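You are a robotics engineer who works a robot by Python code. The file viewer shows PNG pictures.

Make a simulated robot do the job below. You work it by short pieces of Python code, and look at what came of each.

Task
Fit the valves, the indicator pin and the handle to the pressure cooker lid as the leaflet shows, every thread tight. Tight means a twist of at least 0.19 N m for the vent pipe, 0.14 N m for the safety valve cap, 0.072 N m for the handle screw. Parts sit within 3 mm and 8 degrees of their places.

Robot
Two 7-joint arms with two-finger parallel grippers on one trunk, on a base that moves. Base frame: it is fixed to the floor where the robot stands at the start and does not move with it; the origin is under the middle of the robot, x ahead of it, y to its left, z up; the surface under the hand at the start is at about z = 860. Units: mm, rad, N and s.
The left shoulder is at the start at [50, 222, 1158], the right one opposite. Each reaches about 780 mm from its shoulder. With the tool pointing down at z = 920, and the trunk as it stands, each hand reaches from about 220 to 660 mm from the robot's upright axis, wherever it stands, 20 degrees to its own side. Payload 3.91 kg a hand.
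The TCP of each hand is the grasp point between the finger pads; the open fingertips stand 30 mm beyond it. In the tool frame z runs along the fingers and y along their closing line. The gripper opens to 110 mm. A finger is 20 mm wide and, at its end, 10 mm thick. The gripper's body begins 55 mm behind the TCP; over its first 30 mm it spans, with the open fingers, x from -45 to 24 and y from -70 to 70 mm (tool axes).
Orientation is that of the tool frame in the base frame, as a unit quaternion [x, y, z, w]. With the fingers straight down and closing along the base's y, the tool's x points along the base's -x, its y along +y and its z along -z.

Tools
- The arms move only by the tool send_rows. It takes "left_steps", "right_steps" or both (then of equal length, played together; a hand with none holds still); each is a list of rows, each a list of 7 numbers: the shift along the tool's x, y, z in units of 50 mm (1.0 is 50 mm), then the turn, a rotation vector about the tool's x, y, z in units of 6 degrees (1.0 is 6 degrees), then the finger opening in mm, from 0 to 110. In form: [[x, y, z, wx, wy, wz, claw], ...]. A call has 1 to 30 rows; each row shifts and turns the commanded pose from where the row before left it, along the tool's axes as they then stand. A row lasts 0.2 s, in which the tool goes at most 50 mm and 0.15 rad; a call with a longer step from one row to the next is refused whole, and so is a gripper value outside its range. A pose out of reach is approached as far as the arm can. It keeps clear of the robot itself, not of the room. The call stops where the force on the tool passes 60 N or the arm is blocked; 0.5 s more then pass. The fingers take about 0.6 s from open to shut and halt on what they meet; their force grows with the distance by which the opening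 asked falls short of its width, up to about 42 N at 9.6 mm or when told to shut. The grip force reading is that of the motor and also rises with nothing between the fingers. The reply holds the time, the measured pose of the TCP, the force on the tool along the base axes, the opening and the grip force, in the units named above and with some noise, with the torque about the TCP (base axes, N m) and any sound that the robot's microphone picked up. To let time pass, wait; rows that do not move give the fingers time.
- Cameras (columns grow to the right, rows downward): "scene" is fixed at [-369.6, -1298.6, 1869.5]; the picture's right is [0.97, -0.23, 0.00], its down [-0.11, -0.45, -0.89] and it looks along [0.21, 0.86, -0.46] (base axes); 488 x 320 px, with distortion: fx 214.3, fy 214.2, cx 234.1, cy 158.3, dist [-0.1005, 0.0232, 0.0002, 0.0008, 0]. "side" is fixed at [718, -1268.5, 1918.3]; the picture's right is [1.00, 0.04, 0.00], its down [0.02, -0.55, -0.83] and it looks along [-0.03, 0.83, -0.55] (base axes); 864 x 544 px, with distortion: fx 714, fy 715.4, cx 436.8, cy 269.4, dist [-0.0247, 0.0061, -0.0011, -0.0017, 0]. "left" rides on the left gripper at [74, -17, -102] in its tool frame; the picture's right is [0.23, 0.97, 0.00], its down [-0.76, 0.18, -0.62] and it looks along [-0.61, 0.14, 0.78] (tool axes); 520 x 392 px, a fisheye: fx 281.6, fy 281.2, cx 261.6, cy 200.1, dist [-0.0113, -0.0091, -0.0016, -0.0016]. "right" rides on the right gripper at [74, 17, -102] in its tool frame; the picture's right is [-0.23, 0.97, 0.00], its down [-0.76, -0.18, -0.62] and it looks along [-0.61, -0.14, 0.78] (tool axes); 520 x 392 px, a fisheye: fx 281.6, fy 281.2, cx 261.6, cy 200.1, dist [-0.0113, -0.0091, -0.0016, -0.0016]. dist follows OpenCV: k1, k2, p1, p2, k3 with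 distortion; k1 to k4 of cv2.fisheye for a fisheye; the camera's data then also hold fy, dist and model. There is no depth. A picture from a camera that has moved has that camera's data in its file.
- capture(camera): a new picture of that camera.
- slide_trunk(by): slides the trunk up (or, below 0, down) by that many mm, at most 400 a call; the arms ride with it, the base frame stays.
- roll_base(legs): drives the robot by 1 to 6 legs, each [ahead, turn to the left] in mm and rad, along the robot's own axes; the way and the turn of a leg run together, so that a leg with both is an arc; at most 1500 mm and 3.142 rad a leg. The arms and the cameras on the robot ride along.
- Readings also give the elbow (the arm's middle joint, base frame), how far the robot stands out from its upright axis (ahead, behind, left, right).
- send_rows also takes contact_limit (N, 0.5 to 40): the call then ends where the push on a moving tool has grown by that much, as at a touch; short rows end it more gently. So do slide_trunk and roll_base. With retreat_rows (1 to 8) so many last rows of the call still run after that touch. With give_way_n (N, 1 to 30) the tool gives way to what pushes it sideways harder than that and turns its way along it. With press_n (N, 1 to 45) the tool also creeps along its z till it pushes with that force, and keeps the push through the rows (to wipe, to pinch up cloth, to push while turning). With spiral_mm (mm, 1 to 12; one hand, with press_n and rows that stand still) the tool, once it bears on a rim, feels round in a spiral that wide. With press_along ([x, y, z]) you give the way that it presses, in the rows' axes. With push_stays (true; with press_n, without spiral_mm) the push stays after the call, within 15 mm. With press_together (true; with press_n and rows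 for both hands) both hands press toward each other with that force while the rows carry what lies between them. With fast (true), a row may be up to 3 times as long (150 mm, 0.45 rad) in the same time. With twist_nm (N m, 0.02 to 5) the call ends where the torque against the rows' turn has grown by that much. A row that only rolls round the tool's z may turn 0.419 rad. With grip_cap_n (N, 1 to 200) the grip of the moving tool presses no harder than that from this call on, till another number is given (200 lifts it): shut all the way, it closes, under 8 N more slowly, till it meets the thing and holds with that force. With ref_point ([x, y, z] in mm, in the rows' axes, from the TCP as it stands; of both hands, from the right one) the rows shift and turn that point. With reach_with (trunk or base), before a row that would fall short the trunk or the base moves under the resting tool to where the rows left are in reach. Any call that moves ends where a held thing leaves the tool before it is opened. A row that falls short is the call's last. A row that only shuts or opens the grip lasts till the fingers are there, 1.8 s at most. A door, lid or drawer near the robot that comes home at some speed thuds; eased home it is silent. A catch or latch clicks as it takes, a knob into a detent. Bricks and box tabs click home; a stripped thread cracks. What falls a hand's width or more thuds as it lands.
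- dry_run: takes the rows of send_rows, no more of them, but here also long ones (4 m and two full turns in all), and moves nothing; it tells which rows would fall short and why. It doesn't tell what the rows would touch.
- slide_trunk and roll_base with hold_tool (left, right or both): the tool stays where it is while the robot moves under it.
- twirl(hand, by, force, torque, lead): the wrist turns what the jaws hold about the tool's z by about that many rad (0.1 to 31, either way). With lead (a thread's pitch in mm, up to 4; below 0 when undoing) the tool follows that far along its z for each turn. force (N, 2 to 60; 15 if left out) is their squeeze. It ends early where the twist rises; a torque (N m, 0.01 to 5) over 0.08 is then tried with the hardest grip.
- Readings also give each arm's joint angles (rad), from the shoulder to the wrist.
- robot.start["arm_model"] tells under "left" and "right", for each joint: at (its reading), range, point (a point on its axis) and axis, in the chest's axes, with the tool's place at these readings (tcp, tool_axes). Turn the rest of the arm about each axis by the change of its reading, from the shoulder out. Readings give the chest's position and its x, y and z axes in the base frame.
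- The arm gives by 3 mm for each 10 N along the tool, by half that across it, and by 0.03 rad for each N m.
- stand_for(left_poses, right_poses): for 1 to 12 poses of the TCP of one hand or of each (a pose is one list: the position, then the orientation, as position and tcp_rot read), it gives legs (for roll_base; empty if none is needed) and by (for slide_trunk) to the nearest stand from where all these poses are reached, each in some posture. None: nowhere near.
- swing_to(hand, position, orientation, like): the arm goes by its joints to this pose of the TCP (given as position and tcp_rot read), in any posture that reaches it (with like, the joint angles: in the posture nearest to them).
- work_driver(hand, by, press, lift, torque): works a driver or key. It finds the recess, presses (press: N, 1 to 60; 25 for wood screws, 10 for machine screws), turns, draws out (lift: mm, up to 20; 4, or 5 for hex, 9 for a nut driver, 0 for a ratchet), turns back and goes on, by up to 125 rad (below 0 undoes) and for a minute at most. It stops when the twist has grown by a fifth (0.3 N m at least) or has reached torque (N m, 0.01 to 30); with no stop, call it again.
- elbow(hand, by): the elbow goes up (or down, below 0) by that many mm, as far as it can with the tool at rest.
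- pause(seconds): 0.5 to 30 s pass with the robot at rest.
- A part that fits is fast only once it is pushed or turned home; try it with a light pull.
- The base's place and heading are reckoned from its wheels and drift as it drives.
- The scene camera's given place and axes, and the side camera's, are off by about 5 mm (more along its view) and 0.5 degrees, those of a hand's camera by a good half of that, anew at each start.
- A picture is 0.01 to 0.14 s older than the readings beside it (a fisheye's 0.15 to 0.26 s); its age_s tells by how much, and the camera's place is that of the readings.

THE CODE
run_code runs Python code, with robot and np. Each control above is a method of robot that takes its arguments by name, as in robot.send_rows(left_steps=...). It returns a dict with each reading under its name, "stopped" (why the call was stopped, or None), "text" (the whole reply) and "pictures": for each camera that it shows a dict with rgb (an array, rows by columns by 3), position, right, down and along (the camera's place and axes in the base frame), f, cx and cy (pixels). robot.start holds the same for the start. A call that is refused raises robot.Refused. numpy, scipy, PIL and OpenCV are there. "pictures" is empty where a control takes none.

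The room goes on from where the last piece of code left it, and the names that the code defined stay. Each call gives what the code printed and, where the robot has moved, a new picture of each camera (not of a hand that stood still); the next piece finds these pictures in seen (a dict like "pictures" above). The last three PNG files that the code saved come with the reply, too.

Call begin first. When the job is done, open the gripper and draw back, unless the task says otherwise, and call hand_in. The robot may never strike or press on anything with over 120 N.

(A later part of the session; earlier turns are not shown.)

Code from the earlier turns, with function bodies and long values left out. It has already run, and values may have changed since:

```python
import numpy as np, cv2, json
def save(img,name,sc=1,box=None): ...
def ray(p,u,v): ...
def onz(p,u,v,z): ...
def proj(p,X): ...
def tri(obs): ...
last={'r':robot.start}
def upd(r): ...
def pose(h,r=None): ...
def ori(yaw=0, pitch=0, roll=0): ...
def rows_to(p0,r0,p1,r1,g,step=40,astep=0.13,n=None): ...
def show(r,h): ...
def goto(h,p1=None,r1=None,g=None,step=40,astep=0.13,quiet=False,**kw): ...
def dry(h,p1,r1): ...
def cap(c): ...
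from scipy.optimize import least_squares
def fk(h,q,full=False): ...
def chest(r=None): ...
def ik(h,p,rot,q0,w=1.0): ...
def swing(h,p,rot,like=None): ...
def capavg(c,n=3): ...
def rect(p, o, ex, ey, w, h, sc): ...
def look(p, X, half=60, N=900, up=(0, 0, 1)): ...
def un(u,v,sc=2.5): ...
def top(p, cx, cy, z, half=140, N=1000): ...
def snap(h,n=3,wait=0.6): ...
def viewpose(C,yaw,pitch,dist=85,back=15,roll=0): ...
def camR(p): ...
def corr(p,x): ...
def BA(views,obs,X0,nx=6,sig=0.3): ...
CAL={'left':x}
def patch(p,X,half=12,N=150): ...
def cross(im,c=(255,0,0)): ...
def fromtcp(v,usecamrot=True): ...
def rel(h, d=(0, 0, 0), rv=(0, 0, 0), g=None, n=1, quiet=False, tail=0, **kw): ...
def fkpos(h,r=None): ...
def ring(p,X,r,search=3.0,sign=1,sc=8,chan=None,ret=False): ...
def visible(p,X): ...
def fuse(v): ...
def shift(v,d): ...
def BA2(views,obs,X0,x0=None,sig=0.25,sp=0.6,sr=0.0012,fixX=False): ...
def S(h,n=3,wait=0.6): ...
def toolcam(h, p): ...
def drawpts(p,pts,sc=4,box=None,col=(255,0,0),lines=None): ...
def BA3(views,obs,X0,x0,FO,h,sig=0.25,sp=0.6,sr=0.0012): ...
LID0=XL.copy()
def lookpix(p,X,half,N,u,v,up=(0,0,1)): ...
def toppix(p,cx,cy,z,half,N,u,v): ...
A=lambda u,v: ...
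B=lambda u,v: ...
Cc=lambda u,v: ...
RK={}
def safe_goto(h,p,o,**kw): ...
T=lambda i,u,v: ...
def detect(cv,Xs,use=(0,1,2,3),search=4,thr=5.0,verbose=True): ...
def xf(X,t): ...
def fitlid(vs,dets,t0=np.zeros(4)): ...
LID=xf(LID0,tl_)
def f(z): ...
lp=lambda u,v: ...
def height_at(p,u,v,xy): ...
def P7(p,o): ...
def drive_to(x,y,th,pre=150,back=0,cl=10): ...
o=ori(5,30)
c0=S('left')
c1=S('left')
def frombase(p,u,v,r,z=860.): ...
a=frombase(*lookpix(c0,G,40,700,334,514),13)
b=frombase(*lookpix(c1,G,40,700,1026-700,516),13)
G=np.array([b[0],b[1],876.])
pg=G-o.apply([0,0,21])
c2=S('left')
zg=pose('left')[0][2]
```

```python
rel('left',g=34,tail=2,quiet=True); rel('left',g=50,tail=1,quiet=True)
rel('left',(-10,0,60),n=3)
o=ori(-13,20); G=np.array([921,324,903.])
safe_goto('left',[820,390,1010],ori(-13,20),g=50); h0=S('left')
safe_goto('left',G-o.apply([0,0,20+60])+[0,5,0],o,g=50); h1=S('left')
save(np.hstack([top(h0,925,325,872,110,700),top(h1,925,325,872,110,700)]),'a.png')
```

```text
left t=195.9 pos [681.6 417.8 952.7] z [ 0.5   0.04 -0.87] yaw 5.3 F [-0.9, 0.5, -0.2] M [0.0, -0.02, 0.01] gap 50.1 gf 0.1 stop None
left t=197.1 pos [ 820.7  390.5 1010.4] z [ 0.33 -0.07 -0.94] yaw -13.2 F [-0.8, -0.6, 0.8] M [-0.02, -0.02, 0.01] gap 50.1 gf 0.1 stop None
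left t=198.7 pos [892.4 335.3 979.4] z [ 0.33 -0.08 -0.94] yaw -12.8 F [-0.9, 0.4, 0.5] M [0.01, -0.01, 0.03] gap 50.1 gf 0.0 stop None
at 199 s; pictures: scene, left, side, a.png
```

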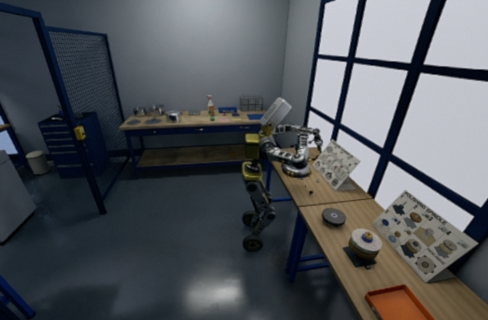

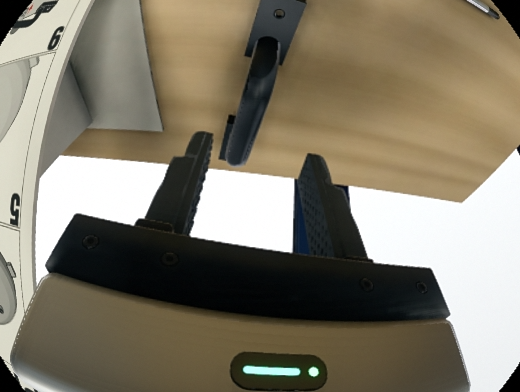

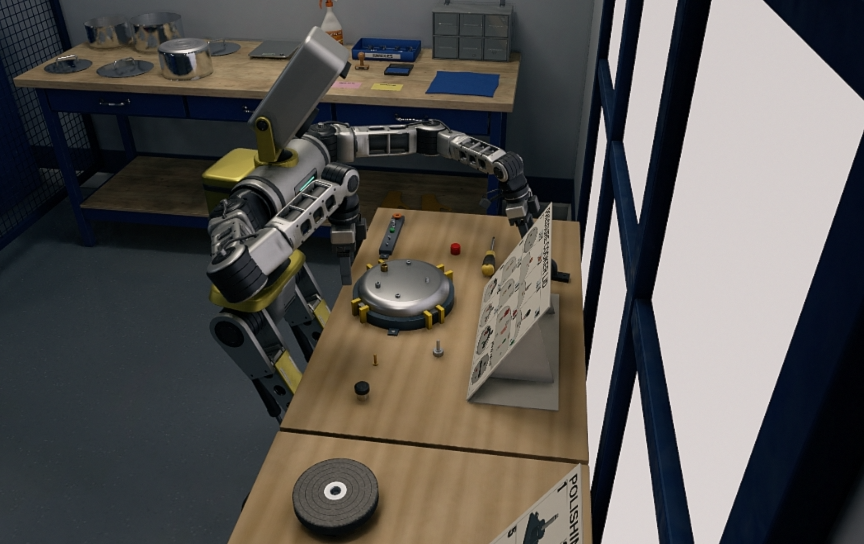

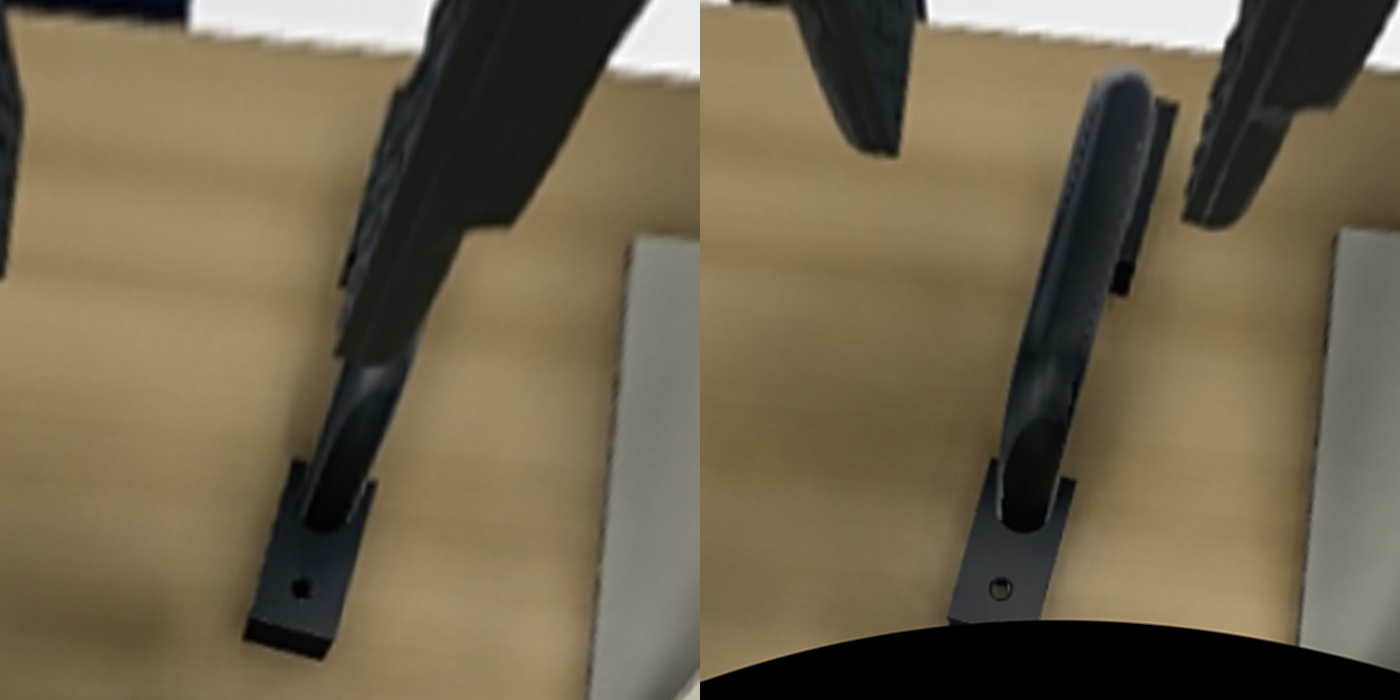

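```python
H0=lambda u,v:toppix(h0,925,325,872,110,700,u,v); H1=lambda u,v:toppix(h1,925,325,872,110,700,u-700,v)
hole,e=tri([H0(302,589),H1(1001,588)]); print(hole,e)
a,e=tri([H0(376,482),H1(1075,481)]); print(a,e)
a2,e=tri([H0(294,461),H1(992,459)]); print(a2,e)
b=onz(*H1(1179,104),a[2]); c_=onz(*H0(335,641),a[2]); print(b,c_)
dirv=(b-c_)/np.linalg.norm(b-c_); yw=np.degrees(np.arctan2(dirv[1],dirv[0])); print(yw,np.linalg.norm(b-c_))
Hc=hole+74*dirv; print(Hc)
o=ori(yw,20); G=np.array([Hc[0],Hc[1],903.])
goto('left',G-o.apply([0,0,20+30]),o,step=15,contact_limit=5)
goto('left',G-o.apply([0,0,18]),o,step=10,contact_limit=5)
h2=S('left')
```

```text
[849.86 340.09 872.06] [0.22, 0.22]
[883.41 316.87 872.16] [0.21, 0.21]
[889.89 342.81 872.56] [0.41, 0.41]
[1001.96  284.35  872.16] [833.29 329.61 872.16]
-15.019659201551516 174.63514569751652
[921.33 320.91 872.06]
left t=201.0 pos [910.3 325.  950.8] z [ 0.33 -0.09 -0.94] yaw -15.3 F [-1.0, -0.4, -0.2] M [-0.04, -0.01, 0.0] gap 50.1 gf 0.0 stop None
left t=202.6 pos [912.6 323.6 917.4] z [ 0.33 -0.09 -0.94] yaw -15.3 F [0.2, 0.6, 0.5] M [0.02, -0.07, -0.02] gap 50.1 gf 0.1 stop None
at 203 s; pictures: scene, left, side
```

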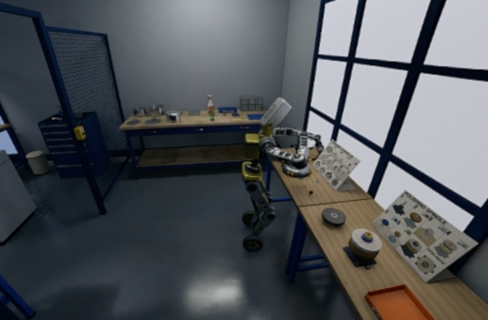

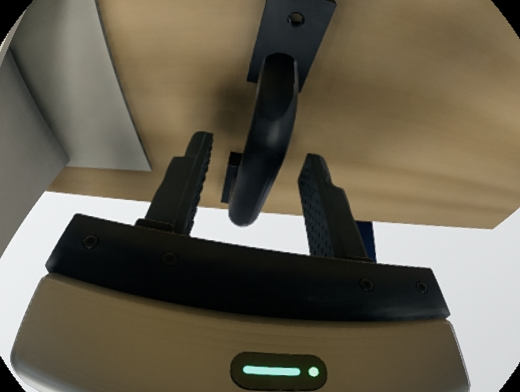

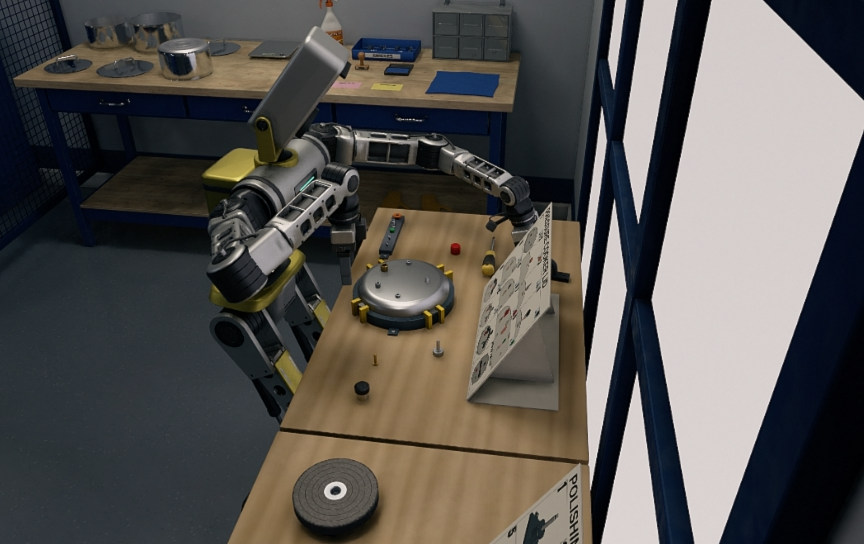

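```python
rel('left',g=24,tail=2,quiet=True)
rel('left',g=0,tail=5,grip_cap_n=30)
zg=pose('left')[0][2]
rel('left',(0,4,20),n=3)
rel('left',(-10,30,50),n=3)
if last['r']['left_finger_gap']>8:
    o=ori(-5,20)
    goto('left',[850,450,990],o)
    safe_goto('left',[660,530,980],o)
    goto('left',[660,530,zg+12],o,step=20)
    rel('left',(0,0,-20),n=10,contact_limit=3)
```

```text
left t=207.3 pos [911.5 323.3 918.8] z [ 0.33 -0.09 -0.94] yaw -15.3 F [0.0, -0.6, 0.8] M [0.0, 0.04, -0.03] gap 17.1 gf 24.9 stop None
left t=208.2 pos [912.2 327.2 940.9] z [ 0.33 -0.09 -0.94] yaw -15.3 F [0.2, -0.5, -1.3] M [-0.03, 0.0, 0.01] gap 17.1 gf 25.3 stop None
left t=209.3 pos [899.7 358.6 989.7] z [ 0.33 -0.09 -0.94] yaw -15.3 F [0.0, -0.3, -0.8] M [0.0, 0.01, 0.02] gap 17.1 gf 25.2 stop None
left t=210.3 pos [849.5 446.7 988.7] z [ 0.34 -0.03 -0.94] yaw -4.5 F [-0.3, 0.5, -1.5] M [-0.03, 0.0, -0.01] gap 17.1 gf 24.8 stop None
left t=211.9 pos [660.5 529.5 982.5] z [ 0.34 -0.03 -0.94] yaw -5.1 F [0.7, 0.6, -1.1] M [0.02, 0.03, -0.03] gap 17.1 gf 25.2 stop None
left t=212.8 pos [661.6 531.9 929.4] z [ 0.34 -0.03 -0.94] yaw -5.1 F [-0.5, 0.3, -0.9] M [-0.03, 0.02, 0.02] gap 17.1 gf 25.6 stop None
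left t=214.8 pos [662.  532.4 919.1] z [ 0.34 -0.03 -0.94] yaw -5.1 F [-0.3, 0.6, 0.1] M [0.01, -0.08, -0.01] gap 17.1 gf 25.1 stop stopped in row 7 (left hand): the force on the tool changed by as much as was asked; the commanded pose now lies on the row's line, as far along as the tool got
at 215 s; pictures: scene, left, side
```

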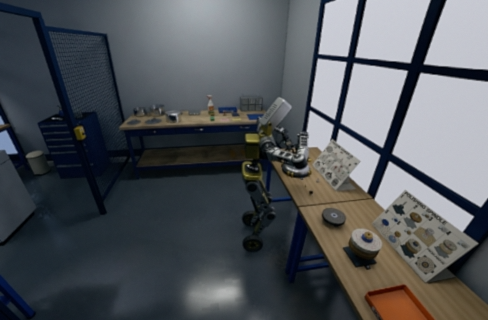

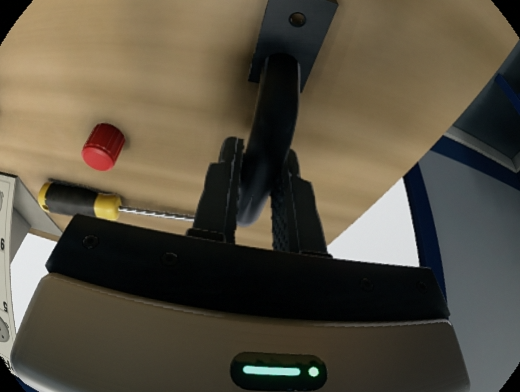

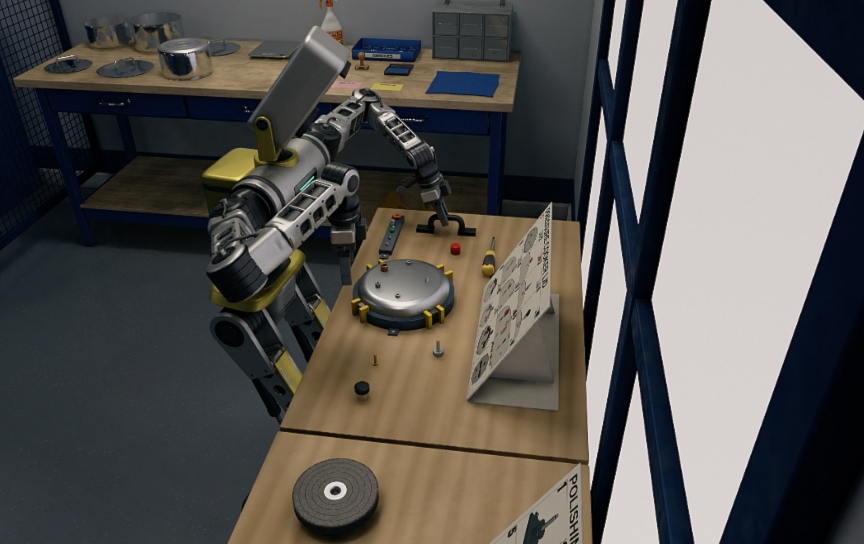

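```python
rel('left',g=24,tail=2,quiet=True); rel('left',g=45,tail=1,quiet=True)
rel('left',(-10,0,70),n=3)
goto('left',[640,490,1110],ori(-14,0))
drive_to(195,90,-0.10,pre=150,back=200);
```

```text
left t=217.6 pos [652.5 532.1 987.1] z [ 0.35 -0.03 -0.94] yaw -5.1 F [-0.2, -0.5, 0.8] M [-0.01, 0.02, -0.01] gap 44.9 gf 0.1 stop None
left t=219.0 pos [ 640.   492.  1111.6] z [-0.01 -0.   -1.  ] yaw -14.1 F [-0.6, 0.1, 0.1] M [0.01, 0.0, -0.02] gap 44.9 gf 0.1 stop None
[[-200.0, 0.0], [0.0, -1.330227402732755], [208.3382977596187, 0.0], [0.0, 1.475227402732755]]
None [47.5, 105.7, -0.111]
None [189.2, 90.3, -0.104] [189.5, 90.7, 1164.1]
at 232 s; pictures: scene, right, left, side
```

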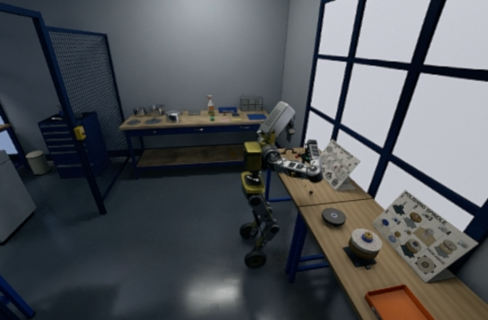

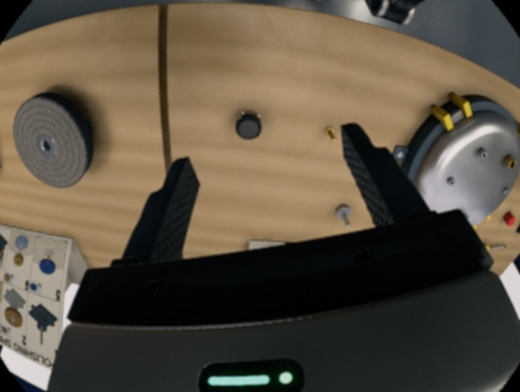

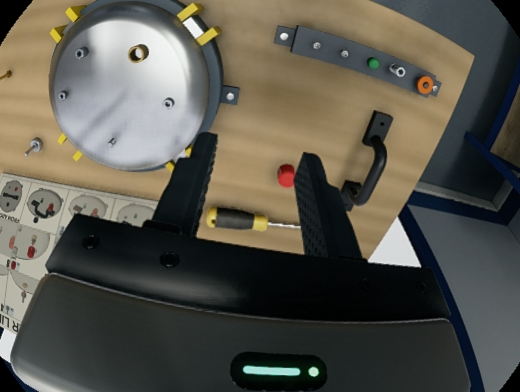

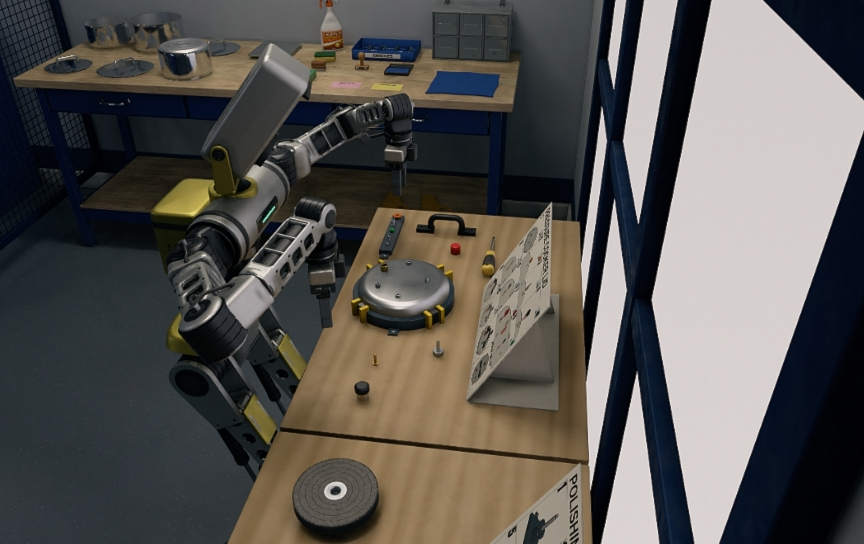

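```python
lv=[];C=np.array([570,190,928.])
for yaw,pitch,d in [(0,0,85),(-45,5,85),(-20,15,90),(30,5,85)]:
    pp,o=viewpose(C,yaw,pitch,d)
    if safe_goto('left',pp,o,quiet=True,g=110): lv.append(S('left'))
dets=[detect(v,LID,search=9) for v in lv]
tl_=fitlid(lv,dets); LID=xf(LID0,tl_); print(LID)
dets=[detect(v,LID,search=3) for v in lv]
tl_=fitlid(lv,dets); LID=xf(LID0,tl_); print(LID)
RKn={k:xf(v[None],tl_)[0] for k,v in RK.items()}; print(RKn)
W=RKn['washer']; wv=[]
goto('left',[540,450,1020],ori(0,0),quiet=True,g=60)
for yaw,pitch,d in [(-6,35,70),(-50,5,70),(-6,0,60)]:
    pp,o=viewpose(W,yaw,pitch,d,0)
    if safe_goto('left',pp,o,quiet=True): wv.append(S('left'))
save(np.hstack([look(v,W,25,500) for v in wv]),'a.png')
save(np.hstack([cross(top(v,*W,25,500)) for v in wv]),'b.png')
```

```text
bL [3.46 5.27] 9.1;  bR [6.55 5.64] 9.6;  brass [4.1  4.64] 8.9;  pin [5.25 4.51] 8.2;
  bL [4.22 6.38] 9.3;  bR [6.47 5.7 ] 9.1;  brass [3.8  5.21] 5.9;  pin [6.17 4.77] 7.2;
  bL [3.31 5.44] 9.5;  bR [5.72 6.04] 9.7;  brass [4.15 4.53] 6.9;  pin [5.71 4.8 ] 9.1;
  bL [3.62 6.4 ] 7.8;  bR [6.88 6.87] 9.2;  brass [4.46 5.56] 6.3;  pin [5.69 5.6 ] 9.1;
lid shift [ 2.2   6.42 -0.24] yaw 1.23 res 0.28
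[[586.1  272.5  927.32]
 [573.25 125.18 927.82]
 [527.01 239.19 935.98]
 [520.51 163.77 932.91]
 [639.27 193.41 930.87]]
  bL [-0.16 -0.72] 9.1;  bR [ 0.15 -0.3 ] 9.5;  brass [-0.24 -0.28] 8.9;  pin [-0.51 -0.39] 8.2;
  bL [0.59 0.29] 9.2;  bR [ 0.06 -0.37] 9.1;  brass [-0.53  0.15] 5.8;  pin [ 0.41 -0.25] 7.2;
  bL [-0.23 -0.6 ] 9.5;  bR [-0.61  0.01] 9.7;  brass [-0.08 -0.46] 6.8;  pin [ 0.04 -0.19] 9.1;
  bL [-0.01  0.49] 7.8;  bR [0.48 1.  ] 9.1;  brass [0.12 0.73] 6.3;  pin [-0.08  0.76] 9.1;
lid shift [ 2.19  6.42 -0.23] yaw 1.23 res 0.28
[[586.09 272.5  927.33]
 [573.24 125.18 927.83]
 [527.01 239.19 935.99]
 [520.5  163.77 932.92]
 [639.26 193.41 930.88]]
{'washer': array([521.72, 585.23, 887.3 ]), 'peg': array([521.09, 584.56, 890.02]), 'spring': array([513.78, 536.71, 898.95]), 'springbase': array([514.1 , 537.23, 876.4 ]), 'green': array([514.4 , 505.35, 887.65]), 's1': array([510.79, 466.09, 887.59]), 's2': array([508.03, 431.77, 887.73]), 'rackc': array([523.06, 405.82, 877.46]), 'rackc2': array([488.38, 408.99, 878.54])}
at 250 s; pictures: scene, left, side, a.png, b.png
```

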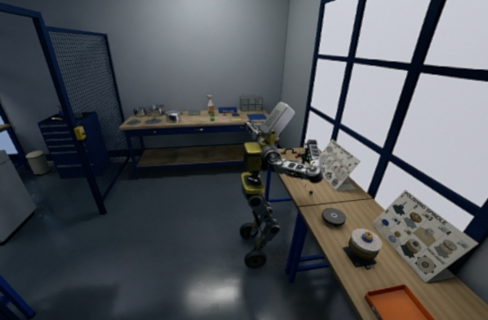

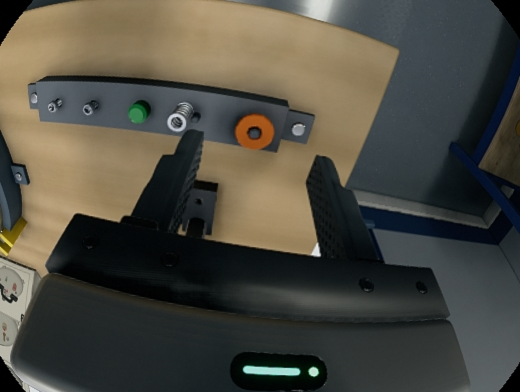

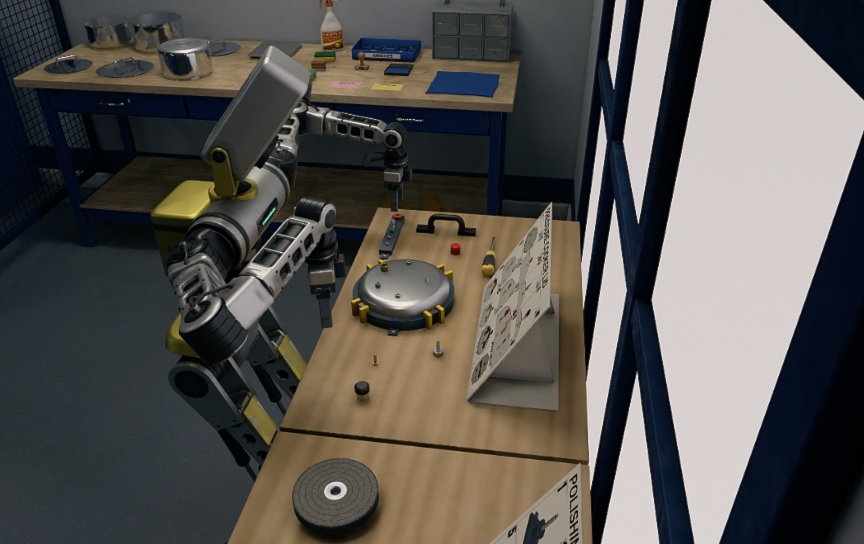

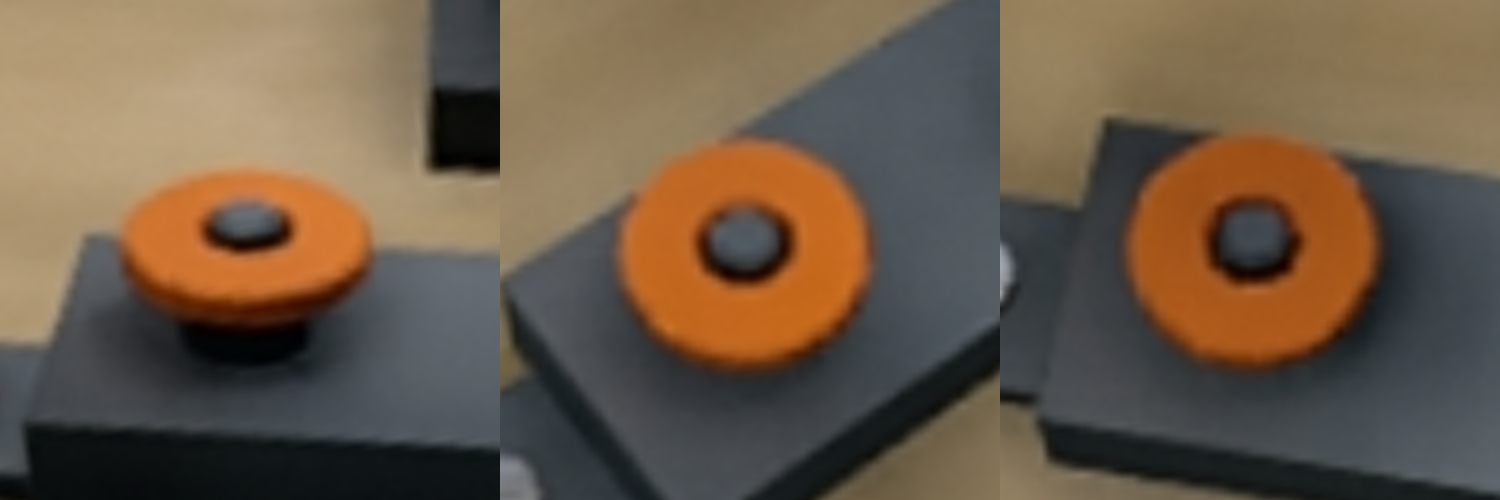

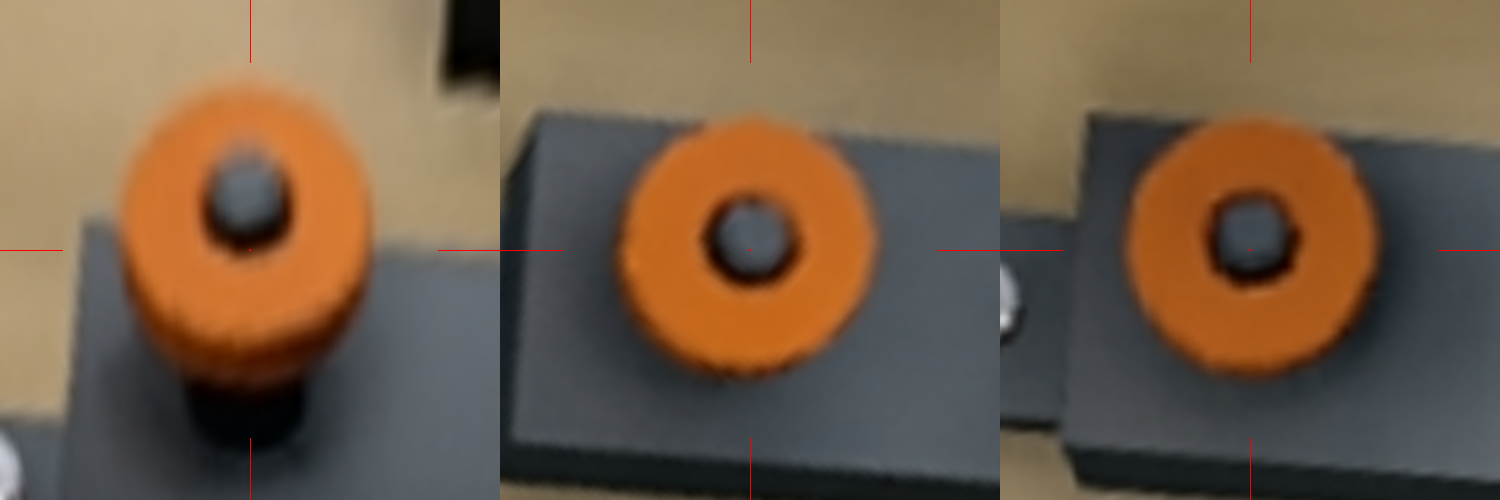

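```python
ORANGE=[1,-.3,-.7]
oo=[]
for v in wv:
    Y,sc=ring(v,[522.6,585.1,889],4.6,chan=ORANGE); Y2,sc2=ring(v,[522.6,585.1,889],12.4,sign=-1,chan=ORANGE); print(Y,sc,Y2,sc2); oo.append((v,*proj(v,Y)[0]))
W,e=tri(oo); print(W,e)
def orierr(v,o): return np.degrees((o*v['Rt'].inv()).as_rotvec())
def servo(h,target,o,meas,tol=0.4,it=4,gain=0.9,cl=None,verbose=True):
    # meas(view)-> position error (base axes) to remove
    for i in range(it+1):
        v=S(h,2,0.5); err=meas(v); oe=orierr(v,o)
        if verbose: print('  err',err,'ori',oe)
        if (np.linalg.norm(err[:2])<tol and abs(err[2])<1.0 and np.linalg.norm(oe)<0.6) or i==it: return v,err
        kw={} if cl is None else {'contact_limit':cl}
        rel(h,err*gain,oe*gain if np.linalg.norm(oe)>0.3 else (0,0,0),n=2,quiet=True,**kw)
o=ori(-6,0)
goto('left',W+[0,0,45],o,g=40,quiet=True)
def mW(v,h):
    Y,sc=ring(v,W,4.6,chan=ORANGE,search=4); return Y+[0,0,h]-v['T']
v,e=servo('left',None,o,lambda v:mW(v,36))
rel('left',(0,0,-11),n=4,contact_limit=4)
v,e=servo('left',None,o,lambda v:mW(v,25),cl=4)
save(look(v,W,30,700),'a.png')
```

```text
[523.51 585.44 889.  ] 7.231418462238736 [521.65 585.62 889.  ] 5.985577892962319
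[521.73 585.75 889.  ] 8.030981915757573 [521.29 586.18 889.  ] 8.125833219500388
[521.82 584.91 889.  ] 7.608130562693554 [521.36 584.96 889.  ] 7.764757841285733
[521.6  585.42 889.74] [0.34, 0.58, 0.55]
  err [  0.03  -1.41 -10.63] ori [-0.01  0.02 -0.  ]
  err [-0.37  0.12 -0.86] ori [0.03 0.05 0.  ]
left t=253.5 pos [522.9 582.5 915.8] z [ 0.  0. -1.] yaw -6.0 F [0.3, -0.4, 0.5] M [-0.02, 0.01, 0.0] gap 40.2 gf 0.0 stop None
  err [ 0.45  1.53 -1.17] ori [ 0.04  0.02 -0.  ]
  err [-0.97  0.57  1.47] ori [ 0.   -0.02 -0.01]
  err [ 0.53 -0.58 -0.84] ori [ 0.02 -0.01 -0.03]
  err [-1.23 -0.2   0.21] ori [ 0.    0.03 -0.01]
  err [ 0.95 -0.64 -0.57] ori [-0.01  0.01  0.  ]
at 259 s; pictures: scene, left, side, a.png
```

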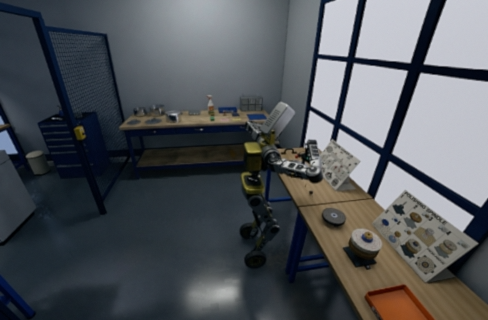

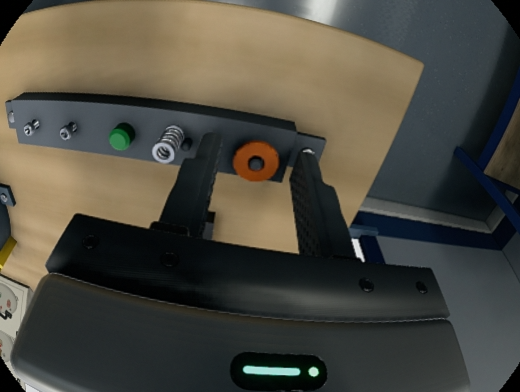

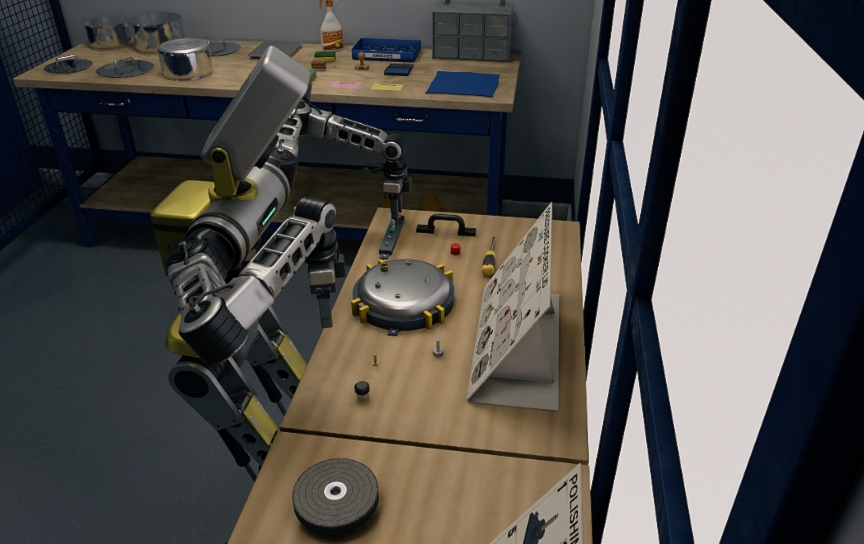

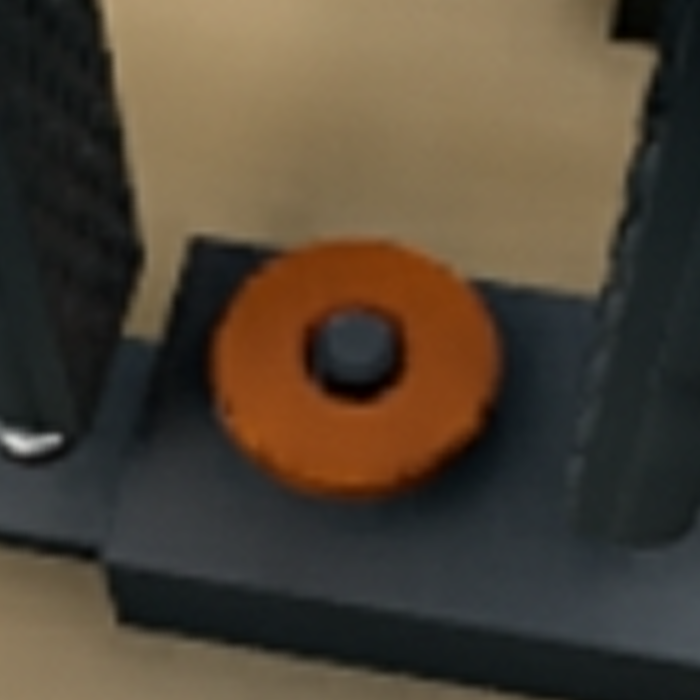

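```python
rel('left',g=30,tail=2,quiet=True)
rel('left',g=0,tail=5,grip_cap_n=12)
v0=S('left'); 
rel('left',(0,0,12),n=4,contact_limit=5)
rel('left',(0,0,40),n=2)
v=S('left')
def toolview(h,p):
    # picture with camera in an upright tool frame: X=-x_tool, Y=y_tool, Z=-z_tool
    q=toolcam(h,p); F=np.diag([-1.,1,-1])
    for k in ['position','right','down','along']: q[k]=F@q[k]
    return q
tv_=toolview('left',v)
for z in (-24,-25,-26):
    print(z,ring(tv_,[0,0,z],4.6,chan=ORANGE))
print(W[2]-v0['T'][2],W-v0['T'])
save(np.hstack([cross(top(toolview('left',v0),0,0,-25,25,600)),cross(top(tv_,0,0,-25,25,600))]),'a.png')
```

```text
left t=261.7 pos [520.5 584.9 915.2] z [ 0.  0. -1.] yaw -6.0 F [-0.5, -1.4, 0.2] M [0.04, -0.01, 0.0] gap 24.4 gf 10.9 stop None
left t=263.5 pos [521.9 584.8 924.7] z [ 0.  0. -1.] yaw -6.0 F [0.1, 0.1, 0.4] M [0.01, 0.03, 0.01] gap 24.4 gf 11.1 stop None
left t=264.4 pos [520.4 584.5 965.6] z [ 0.  0. -1.] yaw -6.0 F [-0.3, -0.4, 0.9] M [0.0, 0.0, 0.03] gap 24.4 gf 10.5 stop None
-24 (array([  0.46,  -0.2 , -24.  ]), np.float64(4.755825998605872))
-25 (array([  1.05,  -0.07, -25.  ]), np.float64(4.751168038917701))
-26 (array([  1.65,   0.04, -26.  ]), np.float64(4.737828360419518))
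-25.568772895030634 [  1.44  -0.17 -25.57]
at 265 s; pictures: scene, left, side, a.png
```

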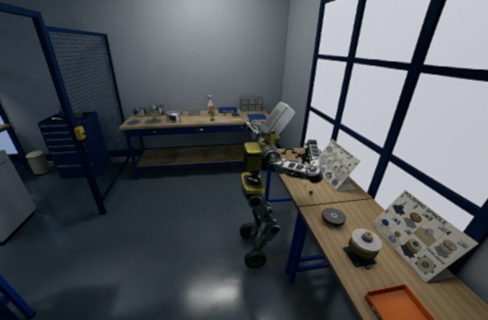

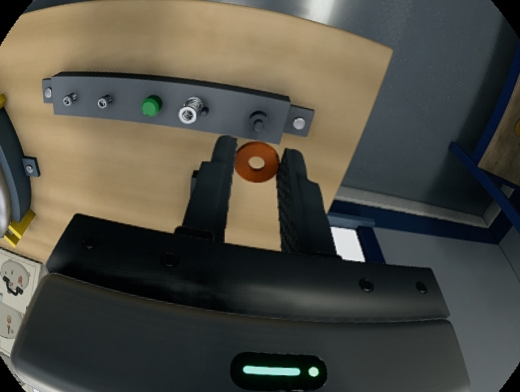

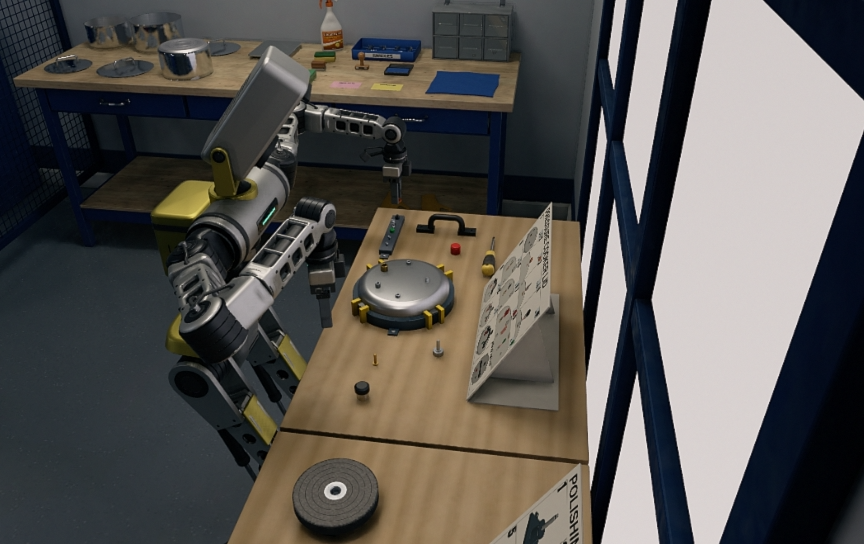

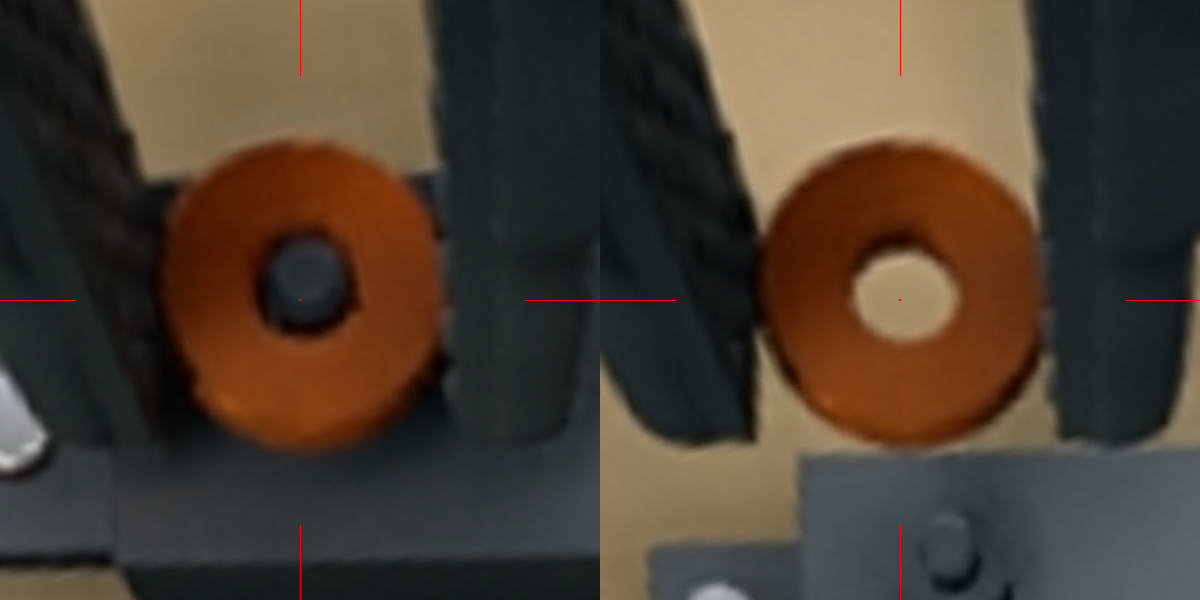

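```python
def pnp(v,pts,uvs,sp=0.7,sr=0.0012,sig=.3):
    def f(d):
        return np.r_[((proj(corr(shift(v,d),CAL[v['hand']]),pts)-np.array(uvs))/sig).ravel(),d[:3]/sp,d[3:]/sr]
    s_=least_squares(f,np.zeros(6),loss='soft_l1',f_scale=1.5,x_scale=[1,1,1,.003,.003,.003])
    return corr(shift(v,s_.x),CAL[v['hand']]),s_.x,f(s_.x)[:2*len(pts)]*sig
def lidfix(v,use=(0,1,2,3),thr=5.5,verbose=False):
    de=detect(v,LID,use,search=3,thr=thr,verbose=verbose)
    if not de: print('no lid features'); return v
    w,d,res=pnp(v,LID[[j for j,_ in de]],[u for _,u in de])
    print('   fix',[j for j,_ in de],d[:3],'res %.2f'%np.abs(res).max()); return w
def U(v,x): # upright-tool offset -> base vector
    return v['Rt'].apply(np.array(x)*[-1,1,-1])
def servo2(h,target,held,o,fix,tol=0.4,ztol=1.0,it=4,gain=0.8,cl=4):
    for i in range(it+1):
        v=fix(S(h,2,0.5)); err=np.array(target)-(v['T']+U(v,held)); oe=orierr(v,o)
        print('  err',err,'ori',oe,'F',last['r'][h+'_mean force'])
        if (np.linalg.norm(err[:2])<tol and abs(err[2])<ztol and np.linalg.norm(oe)<0.6) or i==it: return v,err
        d=err*(gain if np.linalg.norm(err)<3 else 1)
        if abs(err[2])<ztol*.7: d[2]=0
        rel(h,d,oe*gain if np.linalg.norm(oe)>0.3 else (0,0,0),n=max(2,int(np.linalg.norm(d)/4)),quiet=True,contact_limit=cl)
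o=ori(-6,0); STUD=LID[4].copy()
goto('left',[560,500,1010],o,quiet=True)
goto('left',STUD+[-1.3,0,70],o,quiet=True)
held=[1.3,0,-28.5]
v,e=servo2('left',STUD+[0,0,14],held,o,lidfix,it=1)
sA=v
v,e=servo2('left',STUD+[0,0,2.5],held,o,lidfix,it=3)
save(np.hstack([cross(top(sA,*STUD,25,600)),cross(top(v,*STUD,25,600))]),'a.png')
```

```text
fix [0, 1] [ 0.78 -0.71 -0.12] res 0.31
  err [  1.14   1.12 -27.88] ori [0.   0.07 0.12] F [-0.17, -0.01, -0.15]
   fix [0, 1] [-0.08  0.03  0.07] res 0.20
  err [ 1.62 -1.82 -1.35] ori [0.04 0.01 0.07] F [-0.28, 0.05, 0.1]
   fix [0, 1] [-0.08  0.02 -0.02] res 0.25
  err [  1.63  -1.82 -12.86] ori [0.04 0.02 0.08] F [-0.15, 0.3, -0.07]
   fix [0, 1] [-0.72 -0.19  0.65] res 0.37
  err [-0.8  -0.55  0.15] ori [0.03 0.02 0.04] F [-0.16, 0.01, 0.29]
   fix [0, 1] [-0.47 -0.61  0.2 ] res 0.24
  err [-0.54  0.45  0.08] ori [0.02 0.08 0.1 ] F [-0.25, 0.43, -0.06]
   fix [0, 1] [-0.42 -0.63  0.27] res 0.32
  err [-0.6   0.48  0.  ] ori [0.02 0.08 0.12] F [0.29, 0.1, -0.2]
at 275 s; pictures: scene, left, side, a.png
```

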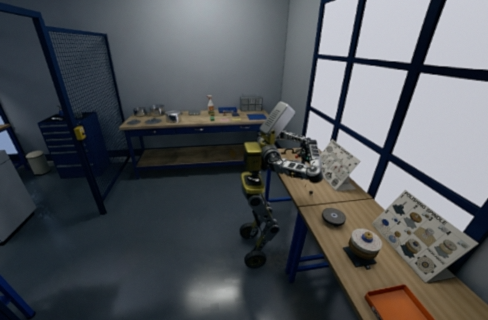

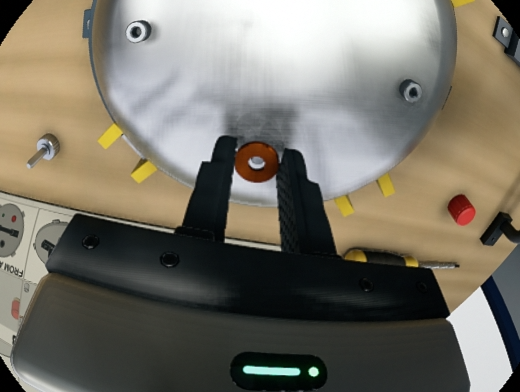

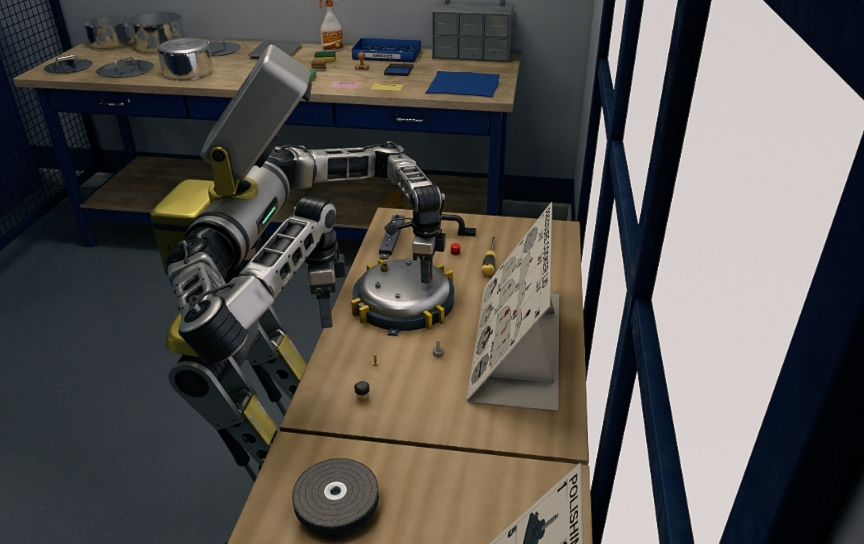

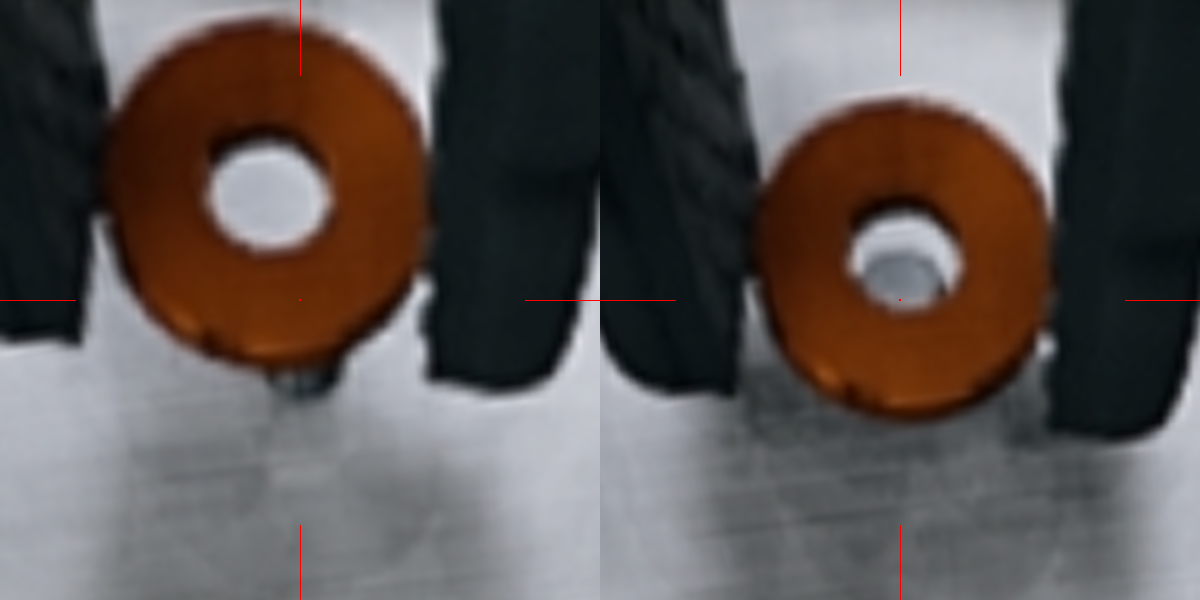

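```python
rel('left',(0,0,-6),n=4,contact_limit=2.5)
v1=lidfix(S('left')); print(v1['T'],STUD-(v1['T']+U(v1,held)),last['r']['left_mean force'])
rel('left',(0,0,-9),n=6,contact_limit=2.5)
v2=lidfix(S('left')); print(v2['T'],STUD-(v2['T']+U(v2,held)),last['r']['left_mean force'])
save(np.hstack([cross(top(v1,*STUD,25,600)),cross(top(v2,*STUD,25,600))]),'a.png')
```

```text
left t=276.1 pos [639.  193.2 960.2] z [ 0.  0. -1.] yaw -6.0 F [0.0, 0.2, -0.4] M [-0.01, 0.05, -0.02] gap 24.4 gf 10.9 stop stopped in row 2 (left hand): the force on the tool changed by as much as was asked; the commanded pose now lies on the row's line, as far along as the tool got
   fix [0, 1] [-0.42 -0.67  0.24] res 0.32
[638.52 193.05 961.49] [-0.59  0.51 -2.11] [-0.28, -0.09, -0.1]
left t=277.7 pos [639.  193.4 960.2] z [ 0.  0. -1.] yaw -6.0 F [0.3, -0.4, -0.1] M [0.01, 0.03, 0.02] gap 24.4 gf 10.7 stop stopped in row 2 (left hand): the force on the tool changed by as much as was asked; the commanded pose now lies on the row's line, as far along as the tool got
   fix [0, 1] [-0.43 -0.65  0.29] res 0.31
[638.46 193.26 961.44] [-0.53  0.3  -2.06] [0.01, -0.49, 0.05]
at 278 s; pictures: scene, side, a.png
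```

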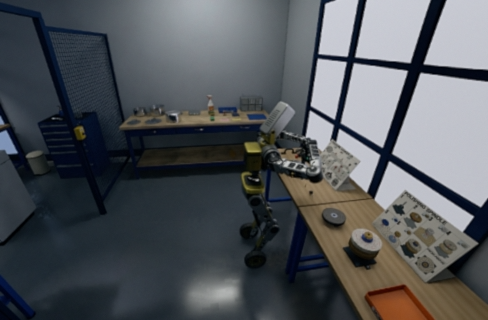

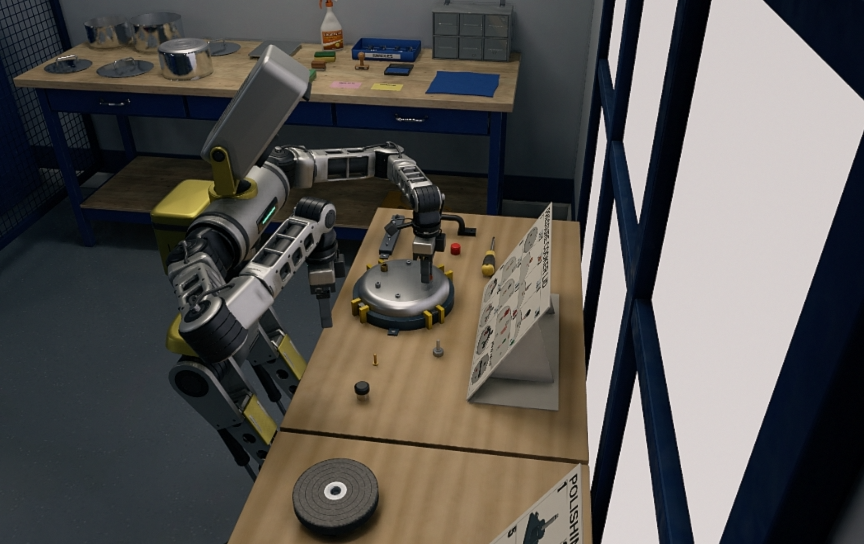

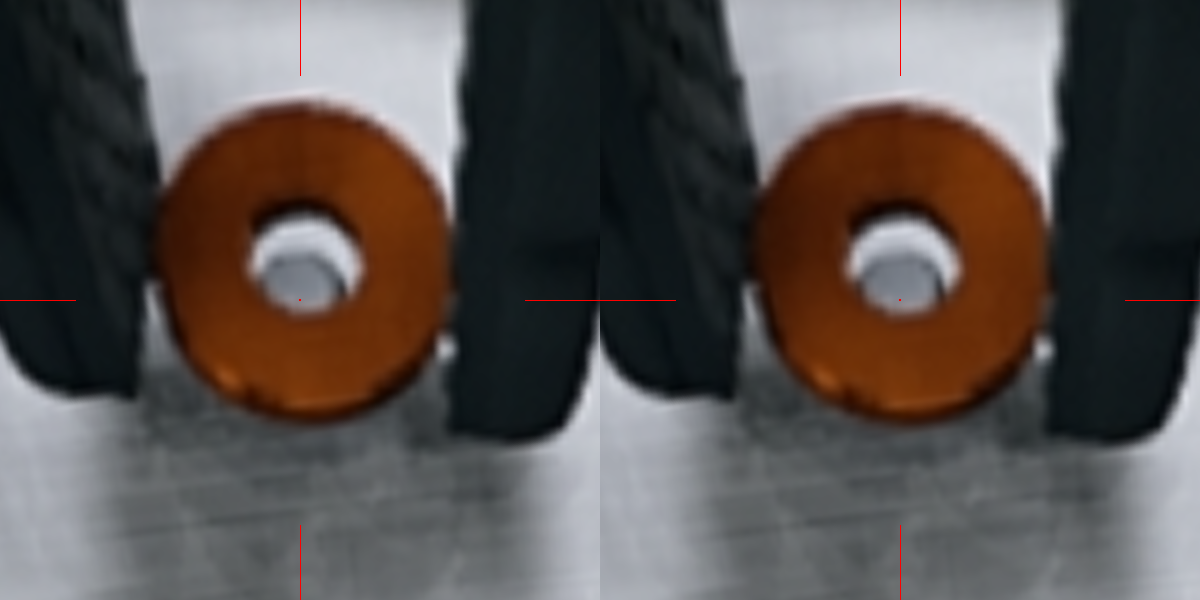

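```python
rel('left',(-1.6,0.3,1.5),n=2,quiet=True)
v1=lidfix(S('left')); print(v1['T'],STUD-(v1['T']+U(v1,held)),last['r']['left_mean force'])
rel('left',(0,0,-6),n=4,contact_limit=2.5)
v2=lidfix(S('left')); print(v2['T'],STUD-(v2['T']+U(v2,held)),last['r']['left_mean force'])
save(np.hstack([cross(top(v1,*STUD,20,600)),cross(top(v2,*STUD,20,600))]),'a.png')
```

```text
fix [0, 1] [-0.45 -0.6   0.44] res 0.20
[637.16 194.89 962.72] [ 0.82 -1.33 -3.34] [0.23, 0.01, 0.09]
left t=280.8 pos [637.7 195.  959.8] z [ 0.  0. -1.] yaw -6.0 F [1.2, 1.0, -1.0] M [-0.05, -0.03, -0.01] gap 24.4 gf 11.2 stop stopped in row 3 (left hand): the force on the tool changed by as much as was asked; the commanded pose now lies on the row's line, as far along as the tool got
   fix [0, 1] [-0.73 -0.82 -0.16] res 0.16
[637.1  194.51 961.01] [ 0.85 -0.95 -1.63] [0.13, -0.27, -0.16]
at 281 s; pictures: scene, side, a.png
```

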